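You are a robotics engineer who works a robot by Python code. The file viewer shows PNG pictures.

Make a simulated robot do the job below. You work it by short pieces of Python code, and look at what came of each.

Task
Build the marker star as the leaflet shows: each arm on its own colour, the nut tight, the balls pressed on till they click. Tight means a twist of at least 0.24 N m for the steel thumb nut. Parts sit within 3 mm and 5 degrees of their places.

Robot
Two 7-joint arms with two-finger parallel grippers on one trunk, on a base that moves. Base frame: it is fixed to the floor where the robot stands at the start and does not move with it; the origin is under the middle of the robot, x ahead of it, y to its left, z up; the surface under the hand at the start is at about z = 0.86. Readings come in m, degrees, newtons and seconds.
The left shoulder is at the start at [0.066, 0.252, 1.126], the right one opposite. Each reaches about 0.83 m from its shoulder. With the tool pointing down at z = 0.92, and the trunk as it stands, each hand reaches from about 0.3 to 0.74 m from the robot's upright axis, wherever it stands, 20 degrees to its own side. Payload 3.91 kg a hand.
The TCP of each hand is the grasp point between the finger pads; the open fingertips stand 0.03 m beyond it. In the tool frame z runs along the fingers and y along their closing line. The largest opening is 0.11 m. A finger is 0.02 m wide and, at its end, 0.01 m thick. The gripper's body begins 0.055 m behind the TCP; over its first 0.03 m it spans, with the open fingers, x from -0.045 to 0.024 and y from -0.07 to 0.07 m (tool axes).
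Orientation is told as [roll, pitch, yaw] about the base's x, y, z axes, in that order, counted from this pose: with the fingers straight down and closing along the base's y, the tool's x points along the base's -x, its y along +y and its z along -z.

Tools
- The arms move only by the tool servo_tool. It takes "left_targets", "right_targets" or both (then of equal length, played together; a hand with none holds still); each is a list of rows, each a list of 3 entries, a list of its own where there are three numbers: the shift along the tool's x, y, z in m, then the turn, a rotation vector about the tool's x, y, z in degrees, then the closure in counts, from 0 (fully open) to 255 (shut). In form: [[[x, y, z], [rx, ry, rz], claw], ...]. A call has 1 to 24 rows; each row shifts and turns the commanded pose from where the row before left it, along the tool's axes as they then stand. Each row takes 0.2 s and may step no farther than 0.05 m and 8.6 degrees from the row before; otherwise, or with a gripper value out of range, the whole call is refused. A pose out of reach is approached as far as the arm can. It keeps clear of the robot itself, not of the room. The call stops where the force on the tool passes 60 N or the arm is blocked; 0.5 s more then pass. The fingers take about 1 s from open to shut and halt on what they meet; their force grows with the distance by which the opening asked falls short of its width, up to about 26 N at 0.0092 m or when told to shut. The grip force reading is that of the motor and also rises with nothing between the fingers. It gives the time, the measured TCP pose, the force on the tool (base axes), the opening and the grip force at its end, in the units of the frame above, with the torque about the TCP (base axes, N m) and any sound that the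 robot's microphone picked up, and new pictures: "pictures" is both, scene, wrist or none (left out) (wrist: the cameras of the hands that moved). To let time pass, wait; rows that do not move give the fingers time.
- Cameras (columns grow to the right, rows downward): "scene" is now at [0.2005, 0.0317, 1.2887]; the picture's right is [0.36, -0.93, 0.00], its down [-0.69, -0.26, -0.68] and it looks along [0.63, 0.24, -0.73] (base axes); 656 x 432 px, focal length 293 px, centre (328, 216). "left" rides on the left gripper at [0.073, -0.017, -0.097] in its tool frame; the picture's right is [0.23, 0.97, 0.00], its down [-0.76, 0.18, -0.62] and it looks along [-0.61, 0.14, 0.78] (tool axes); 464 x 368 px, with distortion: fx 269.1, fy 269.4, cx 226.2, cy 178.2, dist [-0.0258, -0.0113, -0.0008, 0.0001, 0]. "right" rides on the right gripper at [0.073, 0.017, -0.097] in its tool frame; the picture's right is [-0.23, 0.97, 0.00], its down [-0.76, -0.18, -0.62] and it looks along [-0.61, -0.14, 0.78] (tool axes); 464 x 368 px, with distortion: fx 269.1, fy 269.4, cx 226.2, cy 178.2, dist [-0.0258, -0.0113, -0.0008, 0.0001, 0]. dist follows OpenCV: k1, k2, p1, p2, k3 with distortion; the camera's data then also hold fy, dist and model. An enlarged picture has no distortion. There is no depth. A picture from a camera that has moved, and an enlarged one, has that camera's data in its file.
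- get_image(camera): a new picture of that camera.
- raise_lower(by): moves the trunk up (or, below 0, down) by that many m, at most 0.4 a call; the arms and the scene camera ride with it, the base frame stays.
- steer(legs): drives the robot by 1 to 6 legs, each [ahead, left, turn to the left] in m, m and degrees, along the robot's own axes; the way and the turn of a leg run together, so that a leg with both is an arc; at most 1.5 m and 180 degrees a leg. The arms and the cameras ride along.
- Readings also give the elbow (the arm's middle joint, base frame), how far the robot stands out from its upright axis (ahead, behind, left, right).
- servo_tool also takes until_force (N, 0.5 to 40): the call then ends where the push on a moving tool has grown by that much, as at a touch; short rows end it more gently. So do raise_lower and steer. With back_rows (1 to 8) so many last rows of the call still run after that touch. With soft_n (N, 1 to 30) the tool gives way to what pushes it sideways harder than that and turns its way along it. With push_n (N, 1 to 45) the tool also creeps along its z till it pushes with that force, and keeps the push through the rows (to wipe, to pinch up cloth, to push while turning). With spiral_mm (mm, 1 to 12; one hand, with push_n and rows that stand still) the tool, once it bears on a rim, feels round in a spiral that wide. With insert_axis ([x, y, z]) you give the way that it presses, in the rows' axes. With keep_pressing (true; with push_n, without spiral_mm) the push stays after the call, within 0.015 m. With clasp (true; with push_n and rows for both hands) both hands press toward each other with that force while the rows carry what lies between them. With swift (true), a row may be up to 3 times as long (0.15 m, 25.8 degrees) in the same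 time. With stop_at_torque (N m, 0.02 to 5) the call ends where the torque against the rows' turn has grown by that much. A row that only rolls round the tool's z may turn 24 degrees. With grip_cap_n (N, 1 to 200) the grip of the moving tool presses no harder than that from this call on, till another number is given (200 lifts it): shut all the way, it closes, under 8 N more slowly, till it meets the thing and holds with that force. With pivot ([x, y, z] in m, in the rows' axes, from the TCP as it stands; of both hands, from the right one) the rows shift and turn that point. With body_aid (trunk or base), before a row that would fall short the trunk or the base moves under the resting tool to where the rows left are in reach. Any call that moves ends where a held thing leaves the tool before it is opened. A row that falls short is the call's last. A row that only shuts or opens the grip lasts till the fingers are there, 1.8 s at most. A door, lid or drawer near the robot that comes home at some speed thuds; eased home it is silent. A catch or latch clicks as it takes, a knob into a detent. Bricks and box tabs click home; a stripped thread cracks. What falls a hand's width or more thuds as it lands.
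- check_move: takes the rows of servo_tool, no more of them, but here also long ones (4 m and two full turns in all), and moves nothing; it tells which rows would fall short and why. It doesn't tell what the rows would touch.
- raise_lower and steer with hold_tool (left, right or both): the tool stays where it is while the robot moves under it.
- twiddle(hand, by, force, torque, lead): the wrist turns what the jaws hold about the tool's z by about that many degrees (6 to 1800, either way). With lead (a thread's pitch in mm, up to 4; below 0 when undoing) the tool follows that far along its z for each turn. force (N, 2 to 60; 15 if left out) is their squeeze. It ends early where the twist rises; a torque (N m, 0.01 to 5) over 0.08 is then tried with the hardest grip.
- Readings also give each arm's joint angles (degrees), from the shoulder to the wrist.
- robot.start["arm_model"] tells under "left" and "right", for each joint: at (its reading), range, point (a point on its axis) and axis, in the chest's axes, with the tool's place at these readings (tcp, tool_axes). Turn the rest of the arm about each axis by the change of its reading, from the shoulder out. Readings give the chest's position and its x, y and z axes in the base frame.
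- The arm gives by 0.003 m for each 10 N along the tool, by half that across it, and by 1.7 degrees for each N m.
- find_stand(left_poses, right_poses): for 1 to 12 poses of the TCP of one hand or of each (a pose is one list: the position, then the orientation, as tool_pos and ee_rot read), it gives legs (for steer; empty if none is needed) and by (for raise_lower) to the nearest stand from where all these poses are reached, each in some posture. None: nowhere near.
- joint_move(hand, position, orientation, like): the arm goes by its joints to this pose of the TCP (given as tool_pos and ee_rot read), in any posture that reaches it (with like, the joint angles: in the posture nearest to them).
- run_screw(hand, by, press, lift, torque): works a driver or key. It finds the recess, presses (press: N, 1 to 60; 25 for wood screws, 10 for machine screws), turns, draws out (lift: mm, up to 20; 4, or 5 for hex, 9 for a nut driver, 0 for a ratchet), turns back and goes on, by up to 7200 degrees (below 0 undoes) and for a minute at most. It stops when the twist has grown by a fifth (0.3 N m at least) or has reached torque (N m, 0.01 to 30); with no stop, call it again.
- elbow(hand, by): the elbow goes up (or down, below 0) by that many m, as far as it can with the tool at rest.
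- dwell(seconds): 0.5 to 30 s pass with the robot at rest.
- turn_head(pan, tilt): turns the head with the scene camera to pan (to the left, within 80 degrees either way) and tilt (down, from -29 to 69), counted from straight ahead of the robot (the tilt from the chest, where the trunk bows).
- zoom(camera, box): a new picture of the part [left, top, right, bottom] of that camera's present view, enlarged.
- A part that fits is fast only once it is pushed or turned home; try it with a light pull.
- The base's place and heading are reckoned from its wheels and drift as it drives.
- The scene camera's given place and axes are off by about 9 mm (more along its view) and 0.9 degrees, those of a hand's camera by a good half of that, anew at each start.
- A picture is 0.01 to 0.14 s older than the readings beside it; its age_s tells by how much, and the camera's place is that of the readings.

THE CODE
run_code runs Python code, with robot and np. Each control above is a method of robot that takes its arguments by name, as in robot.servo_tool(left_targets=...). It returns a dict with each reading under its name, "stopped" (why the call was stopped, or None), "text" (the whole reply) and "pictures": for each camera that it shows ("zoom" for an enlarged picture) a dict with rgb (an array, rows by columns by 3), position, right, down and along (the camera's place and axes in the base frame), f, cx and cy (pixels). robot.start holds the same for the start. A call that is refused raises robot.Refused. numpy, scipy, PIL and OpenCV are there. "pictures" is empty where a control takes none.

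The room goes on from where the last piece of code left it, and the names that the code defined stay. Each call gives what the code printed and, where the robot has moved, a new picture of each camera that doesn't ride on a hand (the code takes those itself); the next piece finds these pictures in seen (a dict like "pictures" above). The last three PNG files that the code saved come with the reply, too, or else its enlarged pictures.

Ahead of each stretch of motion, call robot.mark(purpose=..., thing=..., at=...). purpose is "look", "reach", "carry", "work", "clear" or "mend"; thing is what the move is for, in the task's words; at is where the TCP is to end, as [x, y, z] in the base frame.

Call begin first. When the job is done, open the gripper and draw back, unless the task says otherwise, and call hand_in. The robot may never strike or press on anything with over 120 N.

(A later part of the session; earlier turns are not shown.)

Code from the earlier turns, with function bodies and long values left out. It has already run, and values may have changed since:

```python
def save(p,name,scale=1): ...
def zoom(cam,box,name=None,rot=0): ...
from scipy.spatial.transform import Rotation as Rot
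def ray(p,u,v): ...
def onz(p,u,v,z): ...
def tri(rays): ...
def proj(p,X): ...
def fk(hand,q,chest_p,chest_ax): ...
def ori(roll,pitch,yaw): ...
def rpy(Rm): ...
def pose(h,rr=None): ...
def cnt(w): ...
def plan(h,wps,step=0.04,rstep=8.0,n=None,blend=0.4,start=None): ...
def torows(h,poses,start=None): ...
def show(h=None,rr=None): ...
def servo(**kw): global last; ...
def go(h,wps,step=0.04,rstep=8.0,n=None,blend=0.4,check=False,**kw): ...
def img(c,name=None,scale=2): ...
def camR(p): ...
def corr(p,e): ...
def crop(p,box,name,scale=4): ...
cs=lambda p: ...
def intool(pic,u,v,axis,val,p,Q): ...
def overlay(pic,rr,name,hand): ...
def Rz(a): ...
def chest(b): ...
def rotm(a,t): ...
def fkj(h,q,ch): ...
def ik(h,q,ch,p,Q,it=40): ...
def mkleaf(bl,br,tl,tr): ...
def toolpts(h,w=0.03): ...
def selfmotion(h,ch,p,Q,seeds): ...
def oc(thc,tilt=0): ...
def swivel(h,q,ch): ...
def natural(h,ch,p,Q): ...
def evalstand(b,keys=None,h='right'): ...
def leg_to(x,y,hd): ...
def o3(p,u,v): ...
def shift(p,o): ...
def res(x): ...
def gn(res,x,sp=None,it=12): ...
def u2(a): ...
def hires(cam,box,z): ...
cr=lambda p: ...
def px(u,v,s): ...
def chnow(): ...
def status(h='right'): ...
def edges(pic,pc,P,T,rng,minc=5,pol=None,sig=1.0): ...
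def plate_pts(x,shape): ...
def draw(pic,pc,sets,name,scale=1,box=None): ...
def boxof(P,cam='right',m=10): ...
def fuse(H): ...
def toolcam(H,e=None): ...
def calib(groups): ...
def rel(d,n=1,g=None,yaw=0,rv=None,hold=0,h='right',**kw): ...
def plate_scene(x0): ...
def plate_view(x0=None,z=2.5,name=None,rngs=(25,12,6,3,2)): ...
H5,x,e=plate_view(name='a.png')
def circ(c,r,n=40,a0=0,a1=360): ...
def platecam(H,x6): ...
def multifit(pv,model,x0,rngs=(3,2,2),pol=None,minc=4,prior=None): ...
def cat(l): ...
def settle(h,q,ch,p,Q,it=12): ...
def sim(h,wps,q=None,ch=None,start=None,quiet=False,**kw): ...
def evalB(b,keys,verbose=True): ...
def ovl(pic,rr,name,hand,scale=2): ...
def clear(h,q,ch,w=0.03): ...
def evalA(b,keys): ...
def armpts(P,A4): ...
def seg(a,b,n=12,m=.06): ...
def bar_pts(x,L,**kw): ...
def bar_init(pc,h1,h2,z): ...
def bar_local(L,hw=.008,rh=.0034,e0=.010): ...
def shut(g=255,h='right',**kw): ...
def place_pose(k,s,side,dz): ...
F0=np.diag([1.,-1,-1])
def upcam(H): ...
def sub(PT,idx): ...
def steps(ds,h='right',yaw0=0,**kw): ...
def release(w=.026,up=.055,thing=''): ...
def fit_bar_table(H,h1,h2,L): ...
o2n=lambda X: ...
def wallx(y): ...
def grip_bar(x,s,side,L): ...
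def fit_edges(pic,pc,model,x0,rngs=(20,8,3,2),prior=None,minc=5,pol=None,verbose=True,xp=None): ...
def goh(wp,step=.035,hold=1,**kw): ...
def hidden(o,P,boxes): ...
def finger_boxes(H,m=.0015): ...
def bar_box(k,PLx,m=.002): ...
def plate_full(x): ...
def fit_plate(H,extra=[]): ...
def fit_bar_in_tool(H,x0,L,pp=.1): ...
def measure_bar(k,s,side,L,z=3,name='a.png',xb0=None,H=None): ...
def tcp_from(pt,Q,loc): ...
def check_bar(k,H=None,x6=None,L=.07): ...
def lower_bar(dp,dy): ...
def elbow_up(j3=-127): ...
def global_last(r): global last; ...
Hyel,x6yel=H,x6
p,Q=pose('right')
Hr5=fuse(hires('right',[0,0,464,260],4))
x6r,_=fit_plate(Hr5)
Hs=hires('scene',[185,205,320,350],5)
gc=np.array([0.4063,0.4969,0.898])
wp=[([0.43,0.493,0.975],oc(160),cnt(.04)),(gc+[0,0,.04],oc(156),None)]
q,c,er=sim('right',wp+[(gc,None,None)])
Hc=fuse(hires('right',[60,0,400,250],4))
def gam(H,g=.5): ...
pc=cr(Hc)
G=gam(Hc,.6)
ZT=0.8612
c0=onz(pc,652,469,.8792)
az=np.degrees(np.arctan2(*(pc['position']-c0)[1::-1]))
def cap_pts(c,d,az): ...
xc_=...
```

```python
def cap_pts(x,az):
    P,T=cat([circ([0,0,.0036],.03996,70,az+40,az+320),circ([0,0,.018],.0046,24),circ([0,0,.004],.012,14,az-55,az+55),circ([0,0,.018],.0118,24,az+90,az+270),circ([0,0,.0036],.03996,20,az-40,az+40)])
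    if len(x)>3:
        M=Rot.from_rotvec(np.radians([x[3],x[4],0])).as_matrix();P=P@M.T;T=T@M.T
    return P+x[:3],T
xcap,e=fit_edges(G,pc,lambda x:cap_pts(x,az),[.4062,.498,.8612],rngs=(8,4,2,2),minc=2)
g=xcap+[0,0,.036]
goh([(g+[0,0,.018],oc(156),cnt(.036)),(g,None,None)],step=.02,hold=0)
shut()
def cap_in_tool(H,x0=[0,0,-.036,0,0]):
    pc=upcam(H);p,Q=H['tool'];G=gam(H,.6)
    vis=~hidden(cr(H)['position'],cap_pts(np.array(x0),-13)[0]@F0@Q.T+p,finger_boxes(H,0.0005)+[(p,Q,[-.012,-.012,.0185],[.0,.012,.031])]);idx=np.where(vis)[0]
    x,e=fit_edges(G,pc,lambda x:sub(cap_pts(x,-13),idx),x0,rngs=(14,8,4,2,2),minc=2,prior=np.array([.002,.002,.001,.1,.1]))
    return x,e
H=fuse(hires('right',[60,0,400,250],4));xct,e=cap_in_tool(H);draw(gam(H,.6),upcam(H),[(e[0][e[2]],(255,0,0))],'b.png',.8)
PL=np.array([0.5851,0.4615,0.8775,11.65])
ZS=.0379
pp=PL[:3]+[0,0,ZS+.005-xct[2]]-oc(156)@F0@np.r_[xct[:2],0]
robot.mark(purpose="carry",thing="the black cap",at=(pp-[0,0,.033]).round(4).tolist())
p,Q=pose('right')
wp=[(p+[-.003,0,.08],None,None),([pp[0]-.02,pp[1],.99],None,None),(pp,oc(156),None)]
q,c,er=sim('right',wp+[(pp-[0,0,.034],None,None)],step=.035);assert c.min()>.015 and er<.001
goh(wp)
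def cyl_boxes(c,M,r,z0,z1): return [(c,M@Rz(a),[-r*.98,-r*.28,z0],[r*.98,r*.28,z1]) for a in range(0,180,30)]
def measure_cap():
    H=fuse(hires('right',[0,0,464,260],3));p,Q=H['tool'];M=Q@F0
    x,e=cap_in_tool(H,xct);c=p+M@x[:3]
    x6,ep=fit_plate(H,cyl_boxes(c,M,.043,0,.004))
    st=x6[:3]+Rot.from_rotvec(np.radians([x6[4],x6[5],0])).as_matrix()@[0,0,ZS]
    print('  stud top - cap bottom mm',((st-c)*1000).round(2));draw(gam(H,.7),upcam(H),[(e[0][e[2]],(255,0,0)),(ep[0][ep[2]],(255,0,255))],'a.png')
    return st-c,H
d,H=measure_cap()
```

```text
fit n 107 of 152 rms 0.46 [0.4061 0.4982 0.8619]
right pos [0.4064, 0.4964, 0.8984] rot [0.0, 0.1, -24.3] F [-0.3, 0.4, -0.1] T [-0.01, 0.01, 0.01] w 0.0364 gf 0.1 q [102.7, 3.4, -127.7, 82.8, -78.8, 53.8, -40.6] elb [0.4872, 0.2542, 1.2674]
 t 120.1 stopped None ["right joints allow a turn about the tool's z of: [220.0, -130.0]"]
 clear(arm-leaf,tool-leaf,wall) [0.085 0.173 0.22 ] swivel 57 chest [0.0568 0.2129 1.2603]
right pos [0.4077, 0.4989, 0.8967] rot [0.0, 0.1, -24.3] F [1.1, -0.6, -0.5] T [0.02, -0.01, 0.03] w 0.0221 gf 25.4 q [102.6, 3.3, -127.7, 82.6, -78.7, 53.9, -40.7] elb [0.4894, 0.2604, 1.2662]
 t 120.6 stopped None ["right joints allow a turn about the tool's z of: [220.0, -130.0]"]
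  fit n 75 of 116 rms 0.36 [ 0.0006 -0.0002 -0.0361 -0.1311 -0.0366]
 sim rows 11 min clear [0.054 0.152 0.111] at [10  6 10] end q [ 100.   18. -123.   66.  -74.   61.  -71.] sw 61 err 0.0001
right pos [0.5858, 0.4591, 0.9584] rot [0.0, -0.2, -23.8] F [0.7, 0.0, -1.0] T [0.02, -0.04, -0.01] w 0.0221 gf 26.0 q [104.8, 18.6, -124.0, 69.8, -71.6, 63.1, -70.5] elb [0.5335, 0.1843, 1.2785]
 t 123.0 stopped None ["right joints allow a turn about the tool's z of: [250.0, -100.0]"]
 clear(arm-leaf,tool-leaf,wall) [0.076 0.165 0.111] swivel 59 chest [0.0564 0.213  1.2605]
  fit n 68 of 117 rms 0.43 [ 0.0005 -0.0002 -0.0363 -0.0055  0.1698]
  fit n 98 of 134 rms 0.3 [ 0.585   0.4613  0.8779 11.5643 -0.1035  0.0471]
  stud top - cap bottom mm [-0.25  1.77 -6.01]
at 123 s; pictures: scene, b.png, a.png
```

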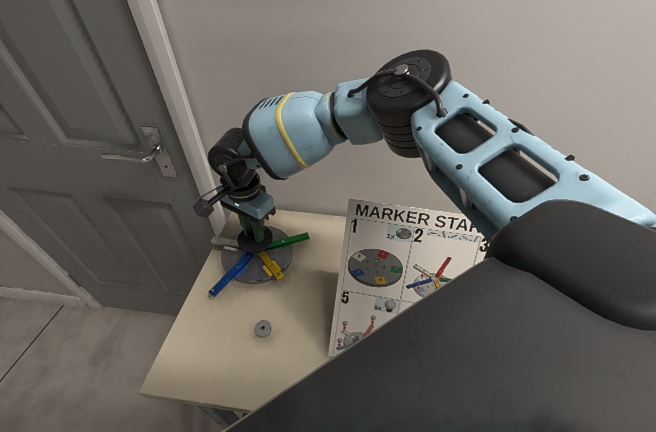

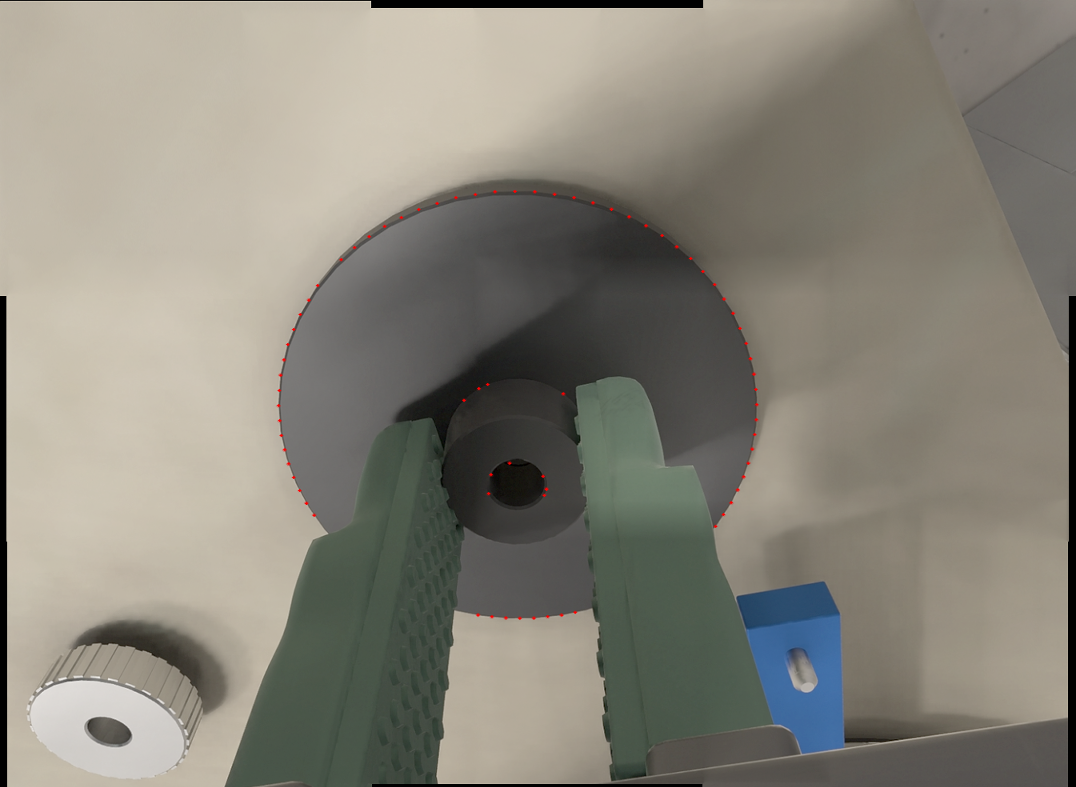

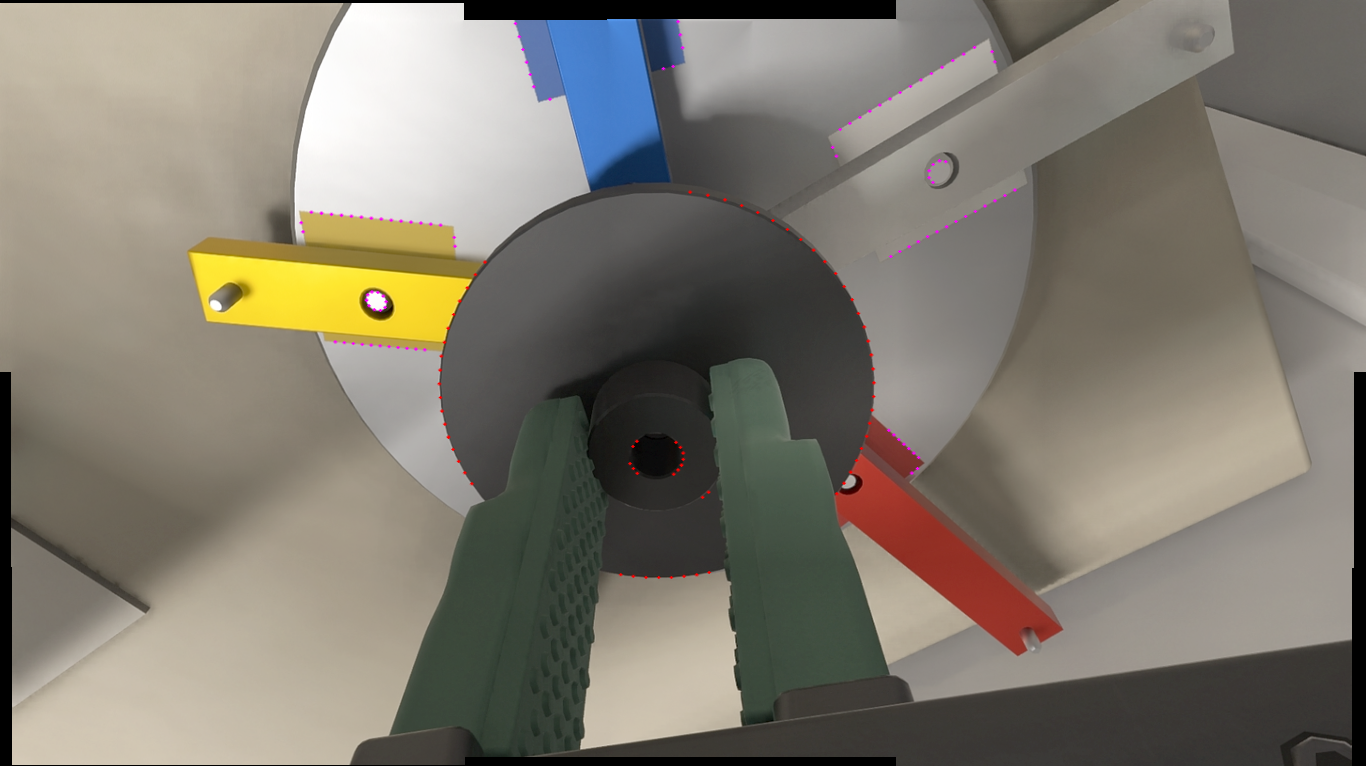

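```python
tot=-d[2]+ZS-.010+.002
steps([([d[0],d[1],-.001],None),([0,0,-.002],None)]+[([0,0,-.003],None)]*3+[([0,0,-(tot-.018)/4],None)]*4+[([0,0,-.002],None)]*3,until_force=8);status()
d,H=measure_cap()
```

```text
right pos [0.5845, 0.4616, 0.9243] rot [-0.1, -0.2, -23.8] F [1.0, -0.5, 8.1] T [-0.12, 0.09, 0.06] w 0.0221 gf 25.8 q [100.6, 17.0, -124.2, 66.2, -72.6, 61.1, -71.4] elb [0.5324, 0.1917, 1.2567]
 t 125.7 stopped None ["right joints allow a turn about the tool's z of: [250.0, -100.0]"]
 clear(arm-leaf,tool-leaf,wall) [0.057 0.166 0.112] swivel 59 chest [0.0559 0.2125 1.2607]
  fit n 68 of 117 rms 0.43 [ 0.0005 -0.0002 -0.0361 -0.0909 -0.2926]
  fit n 126 of 154 rms 0.36 [ 0.5845  0.4619  0.8769 11.5244  0.014   0.0383]
  stud top - cap bottom mm [ 0.39 -0.27 27.15]
at 126 s; pictures: scene, a.png
```

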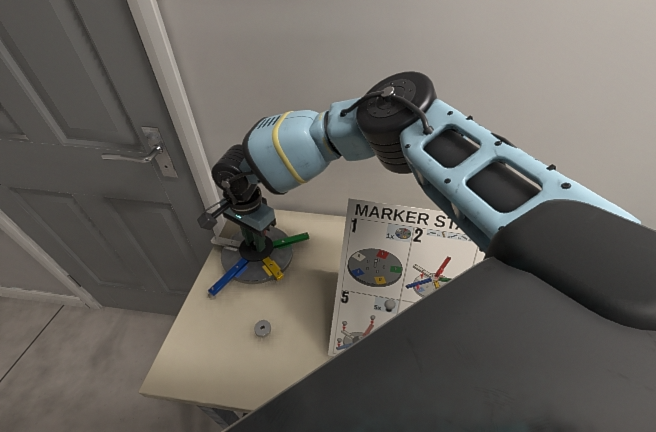

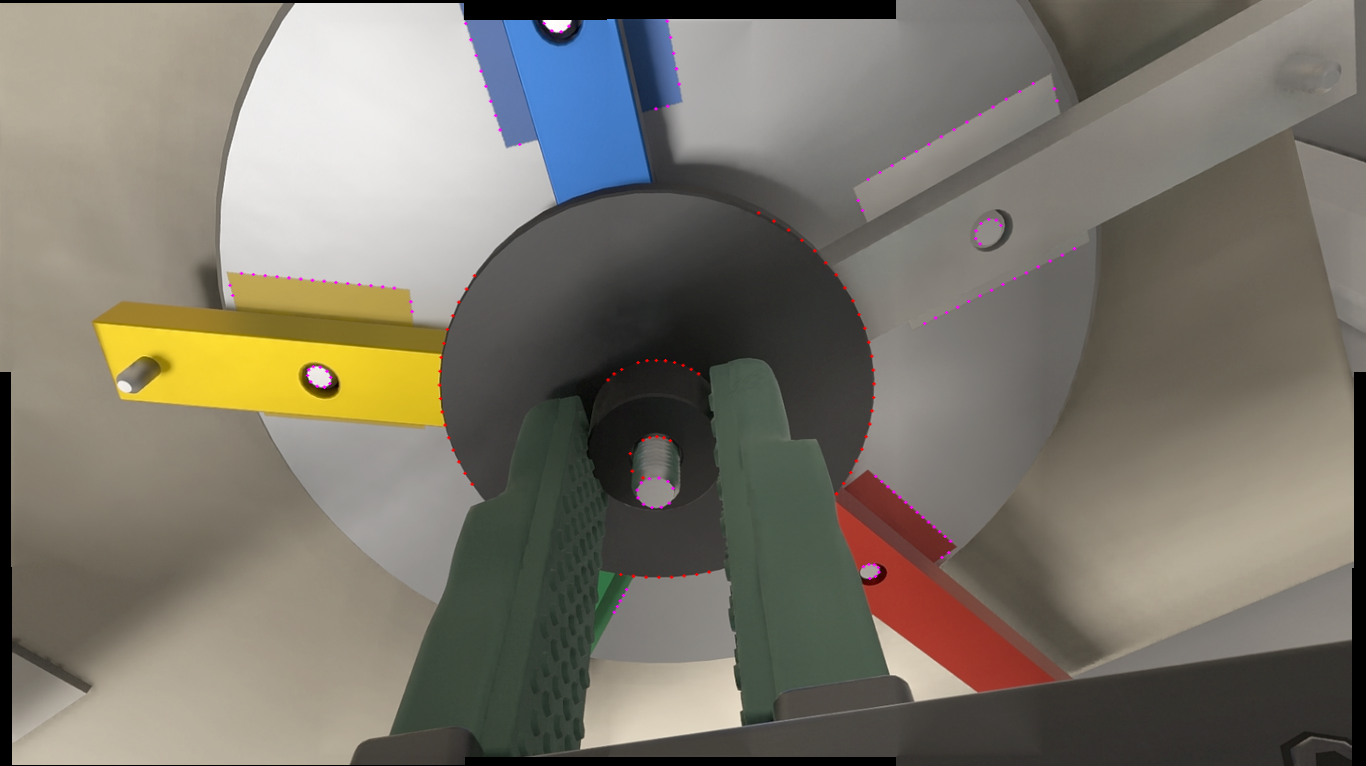

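```python
release(w=.034,thing="the black cap",up=.05);status()
Hk=fuse(hires('right',[0,0,464,260],3))
capbox=lambda:cyl_boxes(PL[:3],np.eye(3),.044,.008,.016)
x6k,ep=fit_plate(Hk,capbox());save(Hk,'b.png')
Zst=hires('scene',[235,222,285,262],6);save(Zst,'c.png',2)
gn=np.array([0.4048,0.3924,0.8928])
robot.mark(purpose="reach",thing="the thumb nut",at=gn.tolist())
wp=[([0.43,0.40,0.975],oc(180),cnt(.052)),(gn+[0,0,.03],oc(180),None)]
q,c,er=sim('right',wp+[(gn,None,None)]);assert c.min()>.012 and er<.001
goh(wp,step=.04,hold=1)
Hn=fuse(hires('right',[120,20,330,220],5));save(Hn,'a.png')
```

```text
right pos [0.5845, 0.4604, 0.9719] rot [-0.1, -0.2, -23.7] F [-0.8, 0.5, -1.6] T [0.0, -0.02, -0.01] w 0.0343 gf 0.0 q [105.7, 19.1, -122.6, 70.5, -71.8, 64.8, -70.1] elb [0.5362, 0.1821, 1.283]
 t 127.6 stopped None ["right joints allow a turn about the tool's z of: [250.0, -100.0]"]
 clear(arm-leaf,tool-leaf,wall) [0.083 0.167 0.113] swivel 61 chest [0.0564 0.2129 1.2605]
  fit n 132 of 169 rms 0.27 [ 0.5847  0.4613  0.8781 11.6326 -0.1104  0.033 ]
 sim rows 8 min clear [0.019 0.082 0.132] at [7 7 0] end q [ 101.   20. -125.  106.  -98.   57.  -51.] sw 65 err 0.0001
right pos [0.4042, 0.3939, 0.9231] rot [0.3, 0.1, -0.4] F [-0.4, -0.4, -0.4] T [0.02, -0.02, -0.02] w 0.0521 gf 0.1 q [106.0, 20.1, -126.3, 109.0, -93.7, 55.7, -51.0] elb [0.5395, 0.1754, 1.2852]
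 t 129.5 stopped None ["right joints allow a turn about the tool's z of: [220.0, -120.0]"]
 clear(arm-leaf,tool-leaf,wall) [0.043 0.083 0.172] swivel 62 chest [0.056  0.2123 1.261 ]
at 129 s; pictures: scene, b.png, c.png, a.png
```

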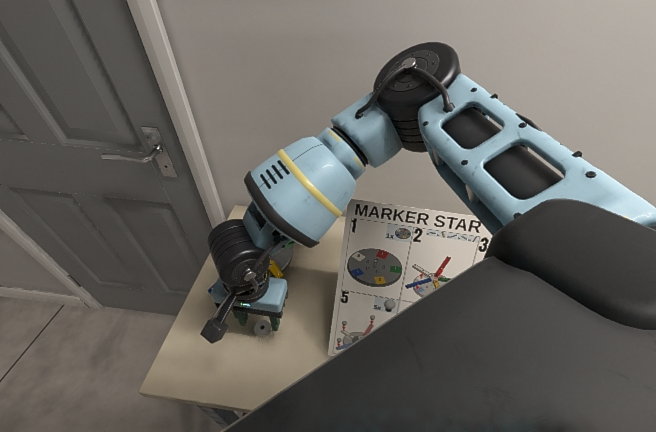

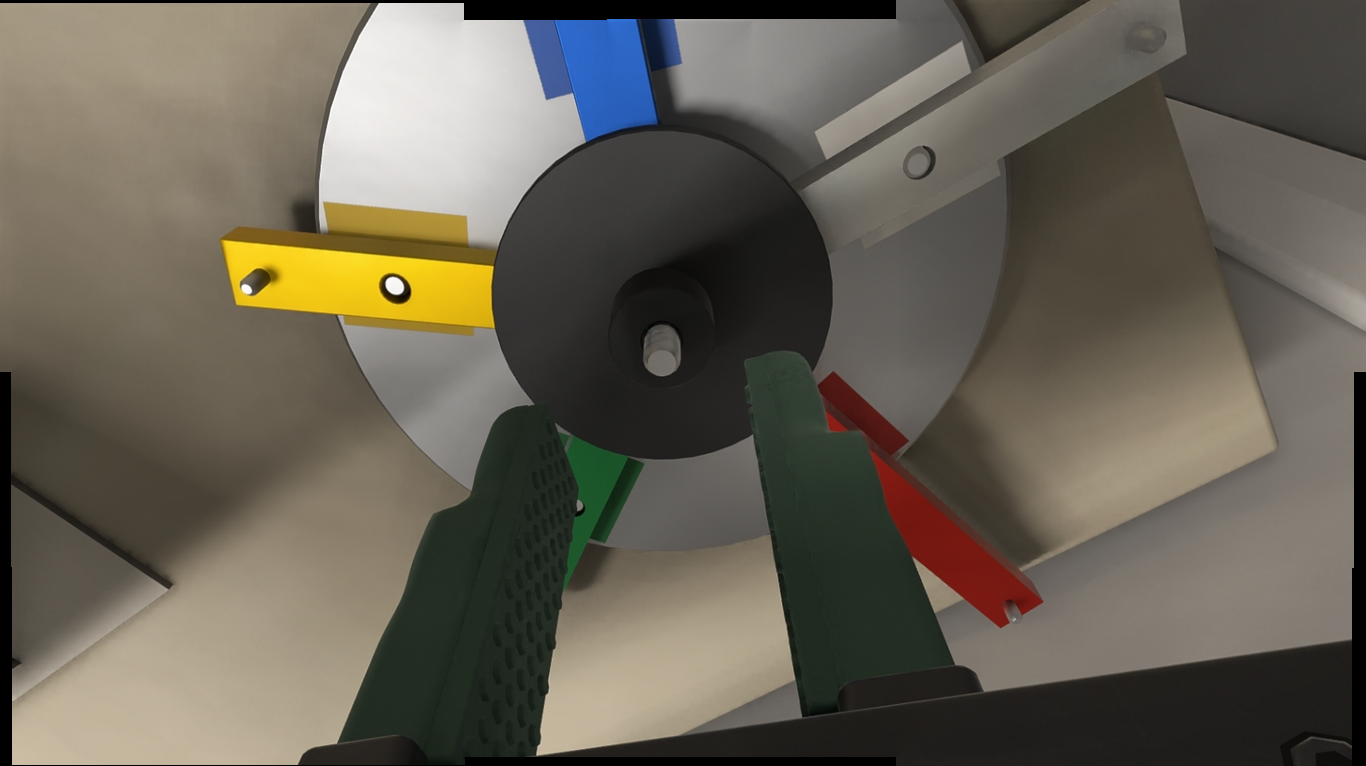

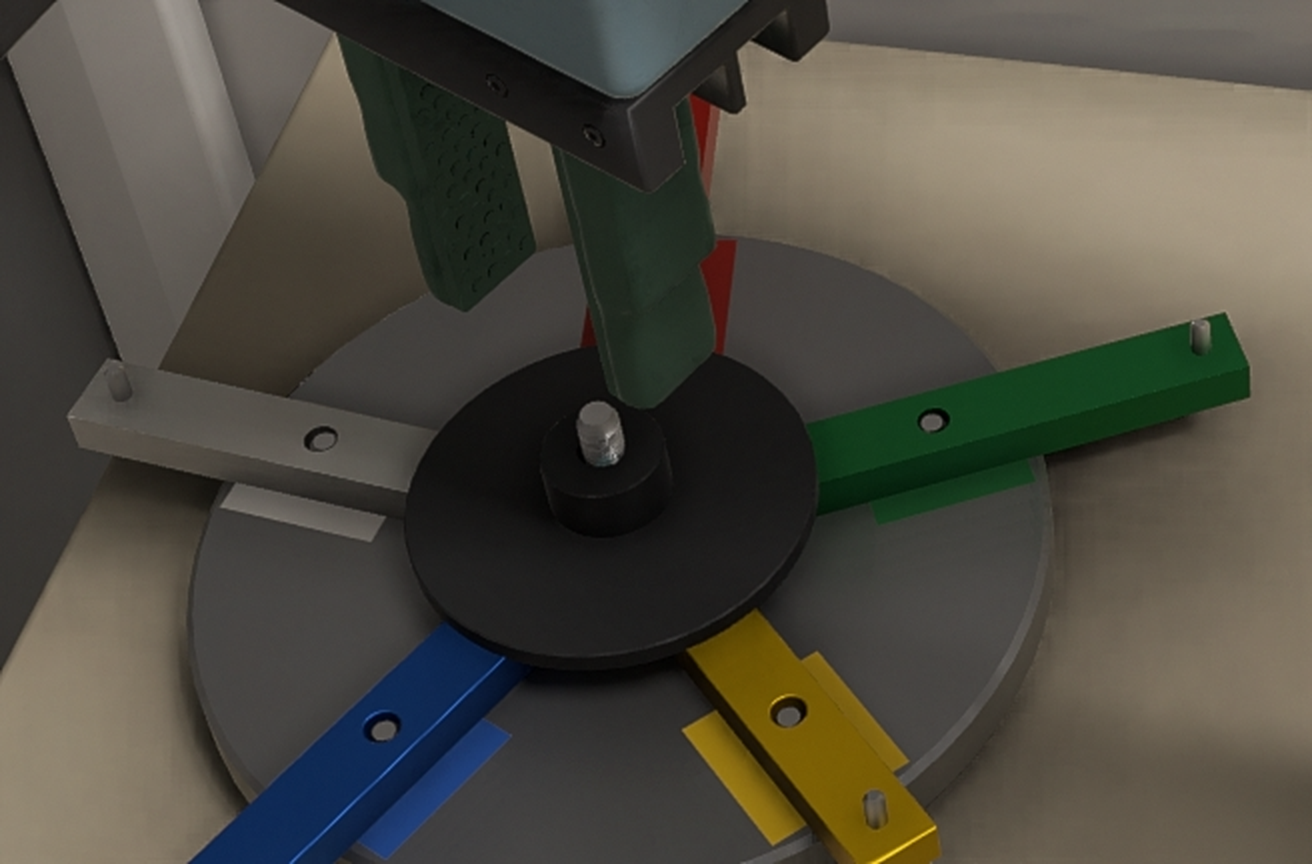

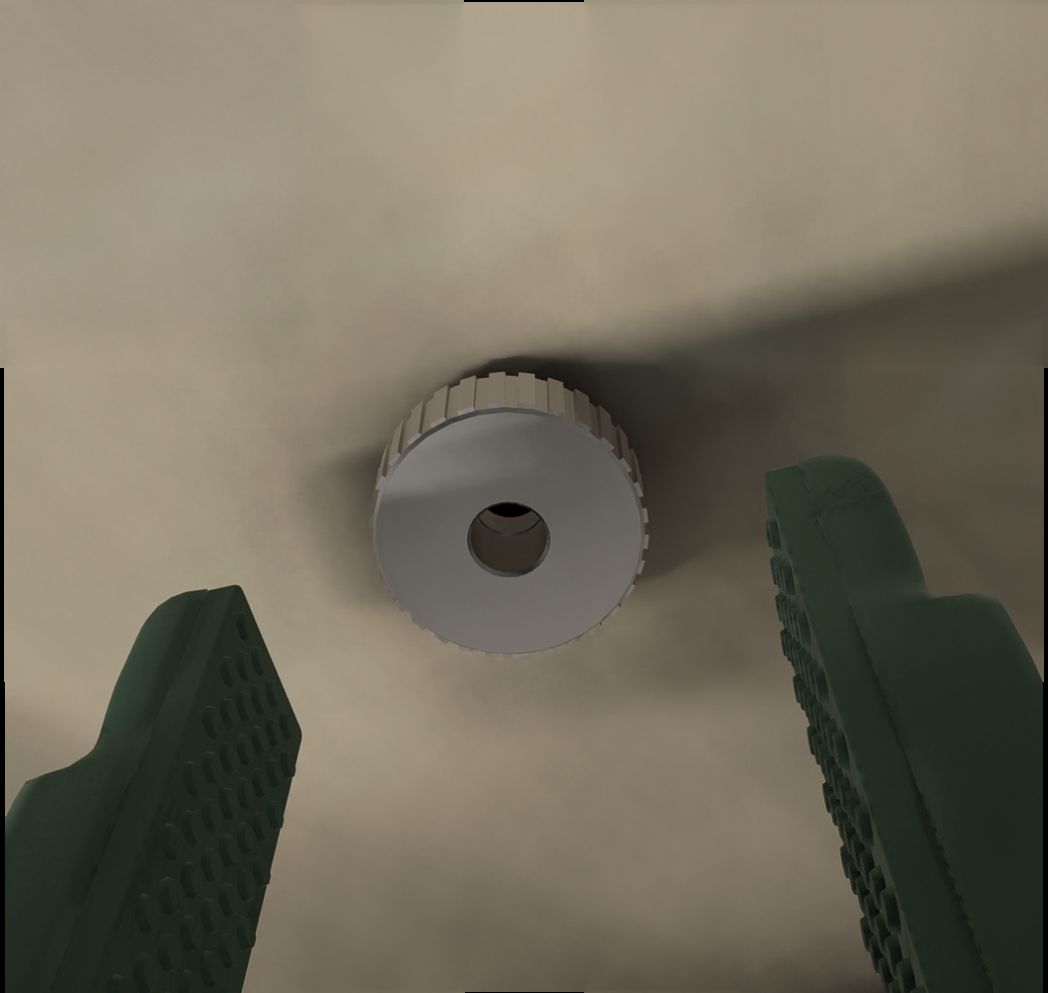

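```python
pc=cr(Hn);c0=onz(pc,509,540,.8752);az=np.degrees(np.arctan2(*(pc['position']-c0)[1::-1]))
def nut_pts(c,r1,r2): return cat([circ(c,r1,60),circ(c,r2,30)])
poln=np.r_[-np.ones((60,3)),np.ones((30,3))]/1.7
for sg in (1,-1):
    xn_,e=fit_edges(Hn,pc,lambda x:nut_pts([x[0],x[1],.8752],x[2],x[3]),np.r_[c0[:2],.0155,.0047],rngs=(5,3,2),minc=1.5,pol=sg*poln);print(xn_*1000)
    if sg==1 or e[2].sum()>eb_[2].sum(): xn,eb_,sgn=xn_,e,sg
draw(Hn,pc,[(nut_pts([xn[0],xn[1],.8752],xn[2],xn[3])[0],(255,0,0))],'a.png',2.5,box=(340,340,680,680))
g=np.r_[xn[:2],.8932]
goh([(g+[0,0,.012],oc(180),cnt(.044)),(g,None,None)],step=.015,hold=2)
Hn2=fuse(hires('right',[150,70,300,210],6))
xnt,e=fit_edges(Hn2,upcam(Hn2),lambda x:nut_pts(x,xn[2],xn[3]),[0,0,-.018],rngs=(16,8,4,2),minc=1.5,pol=sgn*poln);print(xnt*1000,Hn2['tool'][0])
draw(Hn2,upcam(Hn2),[(nut_pts(xnt,xn[2],xn[3])[0],(255,0,0))],'b.png',1.2)
```

```text
fit n 39 of 90 rms 0.34 [0.4048 0.3929 0.0157 0.0043]
[404.7765 392.9442  15.6658   4.3392]
  fit n 70 of 90 rms 0.34 [0.4049 0.3929 0.0152 0.0048]
[404.9297 392.9105  15.2406   4.7888]
right pos [0.4061, 0.392, 0.8922] rot [0.2, 0.2, 0.1] F [0.0, -0.6, -0.3] T [0.01, -0.03, 0.02] w 0.0439 gf 0.1 q [102.5, 19.2, -127.7, 106.4, -96.6, 53.9, -51.3] elb [0.5341, 0.1786, 1.2659]
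 t 130.5 stopped None ["right joints allow a turn about the tool's z of: [230.0, -120.0]"]
 clear(arm-leaf,tool-leaf,wall) [0.026 0.082 0.173] swivel 62 chest [0.056  0.2125 1.261 ]
  fit n 72 of 90 rms 0.23 [ 0.0016 -0.     -0.0169]
[  1.5973  -0.04   -16.9232] [0.4067 0.392  0.8924]
at 131 s; pictures: scene, a.png, b.png
```

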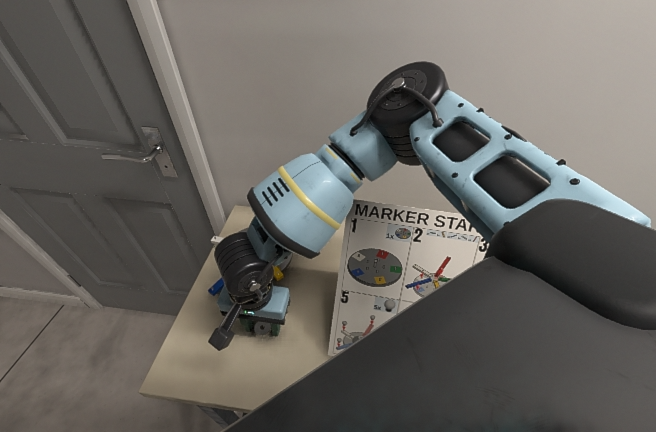

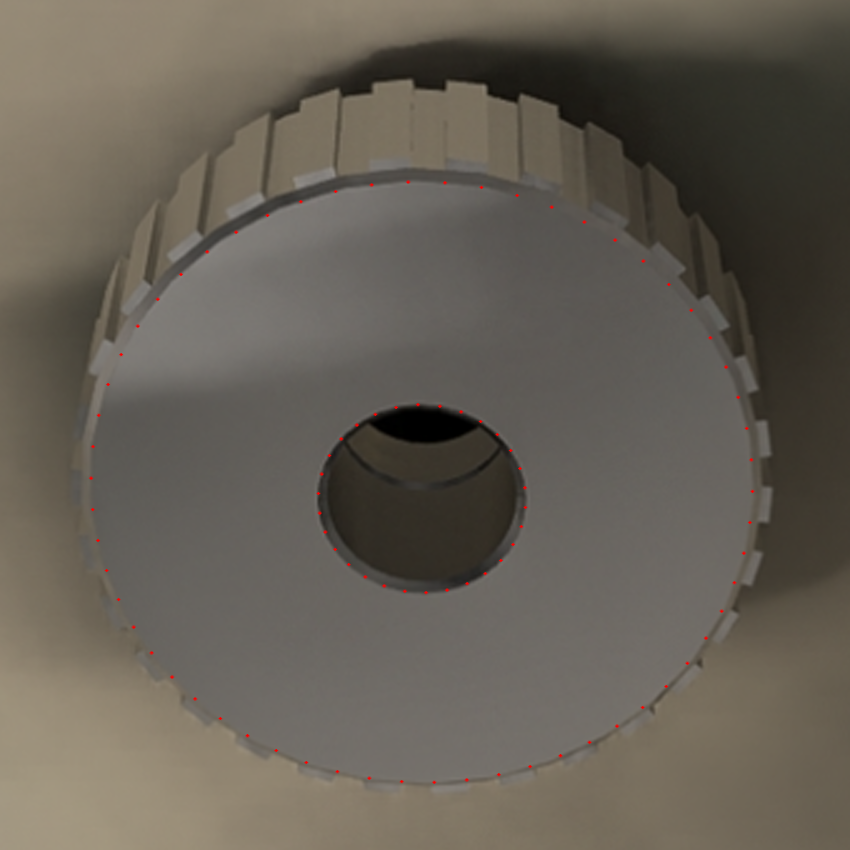

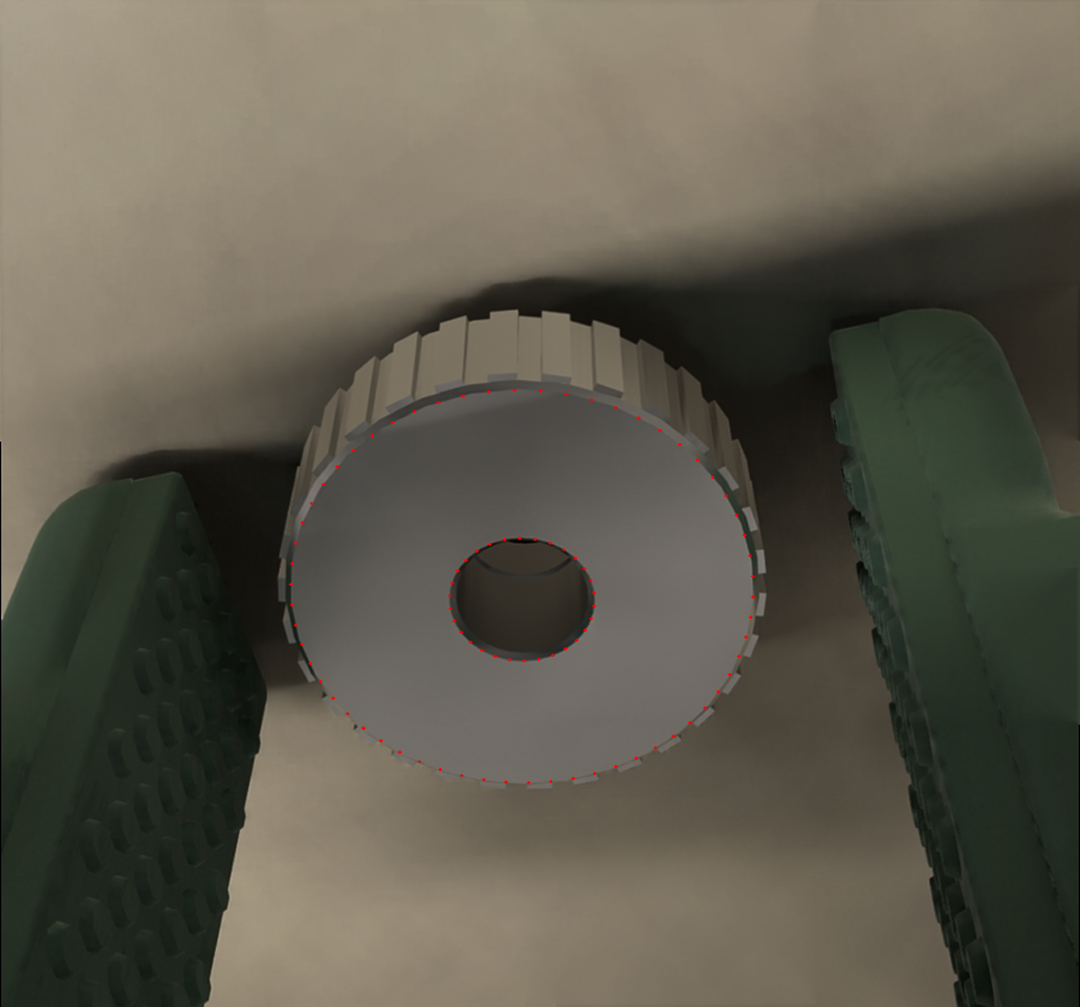

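```python
for t0 in (.008,.012):
    multifit([(Hn,cr(Hn))],lambda x:circ(np.r_[xn[:2],.8752-x[0]],.0044,12,az+180-25,az+180+25),[t0],rngs=(5,2))
servo(right_targets=[[[.0015,0,0],[0,0,0],cnt(.04)],[[0,0,0],[0,0,0],cnt(.036)],[[0,0,0],[0,0,0],255]]);show('right')
def nut_in_tool(H,x0):
    p,Q=H['tool'];vis=~hidden(cr(H)['position'],nut_pts(x0,xn[2],xn[3])[0]@F0@Q.T+p,finger_boxes(H,0.0005));idx=np.where(vis)[0];best=None
    for sg in (1,-1):
        x,e=fit_edges(H,upcam(H),lambda x:sub(nut_pts(x,xn[2],xn[3]),idx),x0,rngs=(12,6,3,2),minc=1.5,pol=sg*poln[idx],verbose=False,prior=np.array([.002,.002,.0005]))
        if best is None or e[2].sum()>best[1][2].sum():best=(x,e)
    print('  nut in tool mm',(best[0]*1000).round(2),best[1][2].sum(),'of',len(idx));return best
H=fuse(hires('right',[150,70,300,210],6));xnt,e=nut_in_tool(H,np.array([0,-.0002,-.017]));draw(H,upcam(H),[(nut_pts(xnt,xn[2],xn[3])[0],(255,0,0))],'b.png')
NT=.014
Qn=oc(205)
pp=PL[:3]+[0,0,ZS+.004-xnt[2]+NT]-Qn@F0@np.r_[xnt[:2],0]
robot.mark(purpose="carry",thing="the thumb nut",at=(pp-[0,0,.007]).round(4).tolist())
p,Q=pose('right')
wp=[(p+[0,0,.075],None,None),([pp[0]-.02,pp[1]-.005,.98],Qn,None),(pp,Qn,None)]
q,c,er=sim('right',wp+[(pp-[0,0,.015],None,None)],step=.035);assert c.min()>.015 and er<.001
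goh(wp,hold=2)
def measure_nut(x0=None):
    H=fuse(hires('right',[0,0,464,260],4));p,Q=H['tool'];M=Q@F0
    x,e=nut_in_tool(H,xnt if x0 is None else x0);c=p+M@(x[:3]-[0,0,NT])
    x6,ep=fit_plate(H,capbox())
    Mp=Rot.from_rotvec(np.radians([x6[4],x6[5],0])).as_matrix();st=x6[:3]+Mp@[0,0,ZS]
    print('  stud top - nut bottom mm',((st-c)*1000).round(2),'stud top in tool',(Q.T@(st-p)*1000).round(2),'axis tilt',np.degrees(M.T@Mp[:,2])[:2].round(2));draw(gam(H,.8),upcam(H),[(e[0][e[2]],(255,0,0)),(ep[0][ep[2]],(255,0,255))],'a.png',.75)
    return st-c,H,x6
d,H,x6=measure_nut()
```

```text
numpy/_core/fromnumeric.py:3860: RuntimeWarning: Mean of empty slice.
  return _methods._mean(a, axis=axis, dtype=dtype,
numpy/_core/_methods.py:144: RuntimeWarning: invalid value encountered in scalar divide
  ret = ret.dtype.type(ret / rcount)
  n 0 of 0 med nan [0.008]
  n 7 of 7 med 0.02 [0.01053]
right pos [0.4035, 0.3941, 0.8913] rot [-0.3, 0.1, -0.1] F [0.7, -0.4, 1.3] T [0.0, -0.03, -0.01] w 0.0299 gf 26.1 q [102.4, 18.7, -127.6, 106.1, -96.1, 54.4, -51.4] elb [0.5375, 0.1837, 1.264]
 t 131.5 stopped None ["right joints allow a turn about the tool's z of: [230.0, -120.0]"]
  nut in tool mm [ -0.27  -0.06 -17.1 ] 59 of 76
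 sim rows 10 min clear [0.033 0.084 0.112] at [0 0 9] end q [  99.   19. -118.   67.  -78.   65. -119.] sw 66 err 0.0001
right pos [0.5853, 0.4607, 0.9525] rot [0.3, 0.0, 25.4] F [0.2, 0.2, 0.4] T [-0.02, 0.0, -0.01] w 0.0299 gf 26.0 q [101.6, 20.0, -118.6, 69.3, -76.2, 65.7, -118.9] elb [0.5401, 0.1809, 1.2613]
 t 134.1 stopped None ["right joints allow a turn about the tool's z of: [300.0, -50.0]"]
 clear(arm-leaf,tool-leaf,wall) [0.066 0.158 0.112] swivel 65 chest [0.0566 0.2131 1.2603]
  nut in tool mm [ -0.13  -0.12 -16.8 ] 45 of 77
  fit n 178 of 217 rms 0.29 [ 0.5853  0.4613  0.8778 11.5442 -0.038   0.1081]
  stud top - nut bottom mm [-0.09  0.25 -6.67] stud top in tool [-0.17  0.36 37.47] axis tilt [-0.08 -0.18]
at 134 s; pictures: scene, b.png, a.png
```

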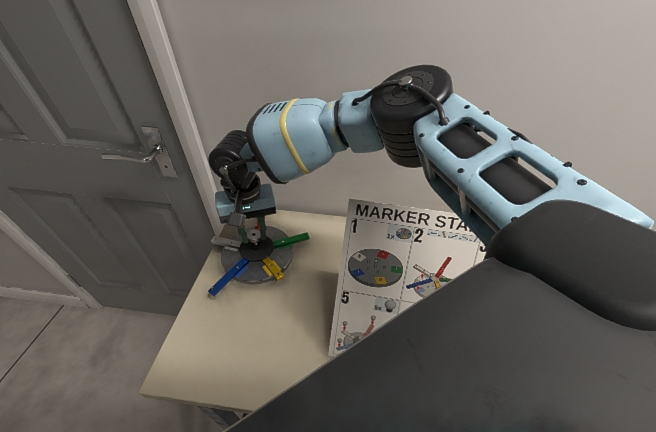

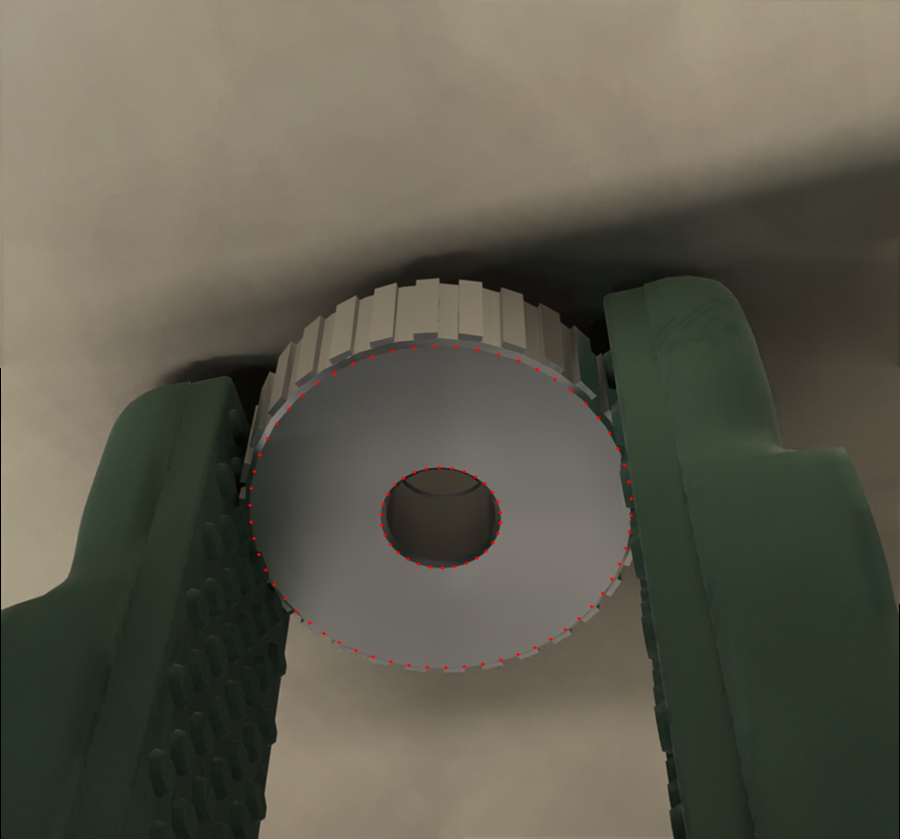

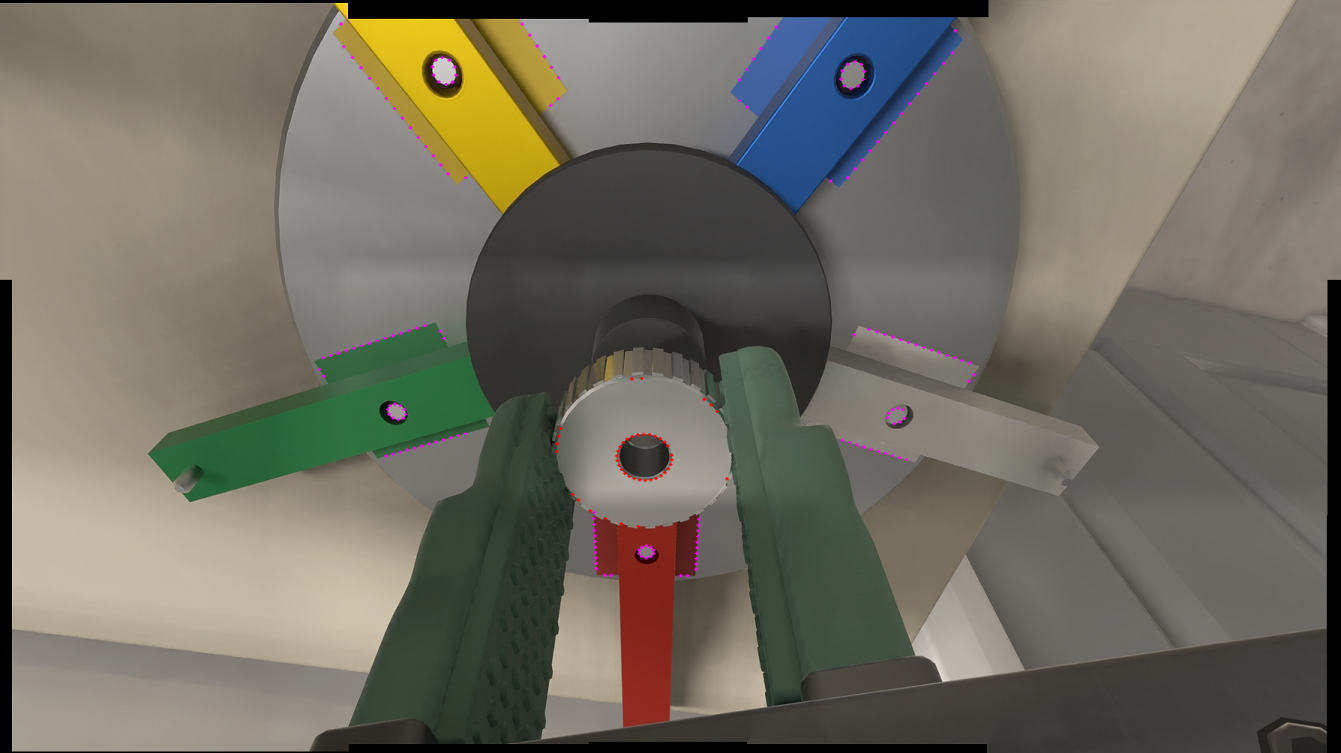

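```python
steps([([0,.0003,-.002],None)]+[([0,0,-.002],None)]*7,until_force=4);status()
d,H,x6=measure_nut()
```

```text
right pos [0.5855, 0.4611, 0.941] rot [0.2, 0.0, 25.4] F [0.4, -0.4, -0.3] T [-0.05, -0.05, 0.01] w 0.0298 gf 25.8 q [100.3, 19.6, -118.7, 68.4, -76.7, 65.0, -119.1] elb [0.5367, 0.1845, 1.2542]
 t 136.2 stopped stopped in row 8 (right hand): the force on the tool changed by as much as was asked; the commanded pose now lies on the row's line, as far along as the tool got ["right joints allow a turn about the tool's z of: [300.0, -50.0]", "stopped in row 8 (right hand): the force on the tool changed by as much as was asked; the commanded pose now lies on the row's line, as far along as the tool got"]
 clear(arm-leaf,tool-leaf,wall) [0.059 0.158 0.112] swivel 65 chest [0.0566 0.2131 1.2602]
  nut in tool mm [  1.79  -0.66 -14.46] 43 of 74
  fit n 181 of 212 rms 0.28 [ 0.5854  0.4614  0.8775 11.5936 -0.0045  0.0322]
  stud top - nut bottom mm [1.59 0.28 2.07] stud top in tool [ 0.24  0.24 26.38] axis tilt [-0.08 -0.15]
at 136 s; pictures: scene, a.png
```

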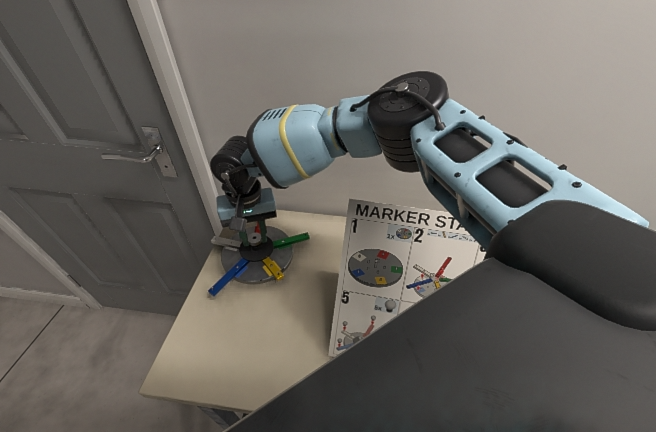

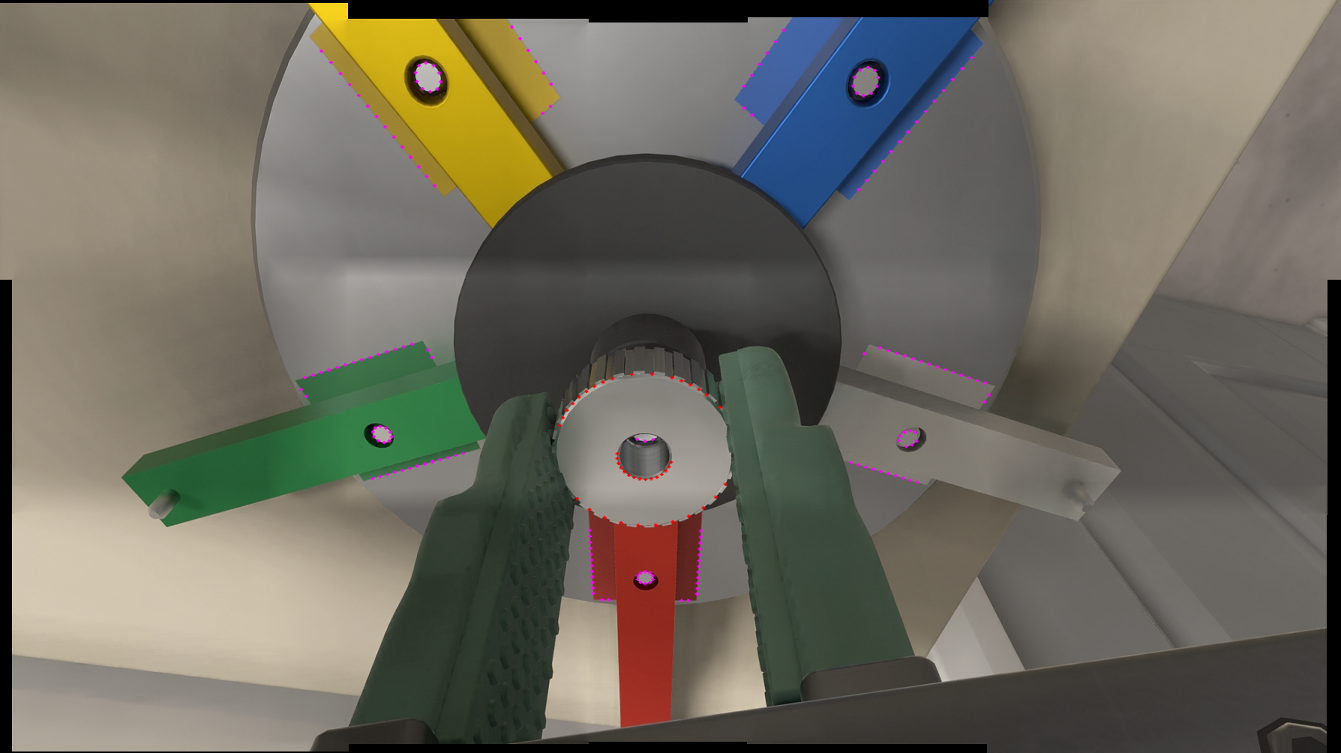

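```python
robot.mark(purpose="work",thing="the thumb nut, screwed down",at=[0.5853,0.4613,0.936])
rows=[[[0,0,0],[0,0,a],255] for a in [0,10]+[20]*12+[10]]
print(robot.check_move(right_targets=rows)['text'])
servo(right_targets=rows,push_n=4,stop_at_torque=0.15);show('right');status()
def stud_in_tool(name='a.png'):
    H=fuse(hires('right',[0,0,464,260],4));p,Q=H['tool']
    x6,ep=fit_plate(H,capbox()+cyl_boxes(PL[:3],np.eye(3),.017,.036,.05))
    Mp=Rot.from_rotvec(np.radians([x6[4],x6[5],0])).as_matrix();st=x6[:3]+Mp@[0,0,ZS];s=Q.T@(st-p)
    print('  stud top in tool mm',(s*1000).round(2))
    if name: save(gam(H,.8),name,.75)
    return s,H,x6
s,H,x6=stud_in_tool()
```

```text
every row is in reach
right pos [0.5849, 0.4604, 0.9401] rot [-0.3, -0.1, 125.2] F [2.2, 1.2, 2.5] T [-0.05, 0.08, 0.04] w 0.0297 gf 25.6 q [108.1, 14.0, -135.6, 68.6, -61.0, 55.3, 137.2] elb [0.5231, 0.2031, 1.2926]
 t 140.0 stopped None ["right joints allow a turn about the tool's z of: [40.0, -310.0]"]
 clear(arm-leaf,tool-leaf,wall) [0.081 0.143 0.115] swivel 48 chest [0.0568 0.2131 1.2603]
  fit n 114 of 145 rms 0.26 [ 0.5855  0.4605  0.8772 11.5024 -0.0252 -0.0127]
  stud top in tool mm [ 0.29  0.24 25.43]
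at 140 s; pictures: scene, a.png
```

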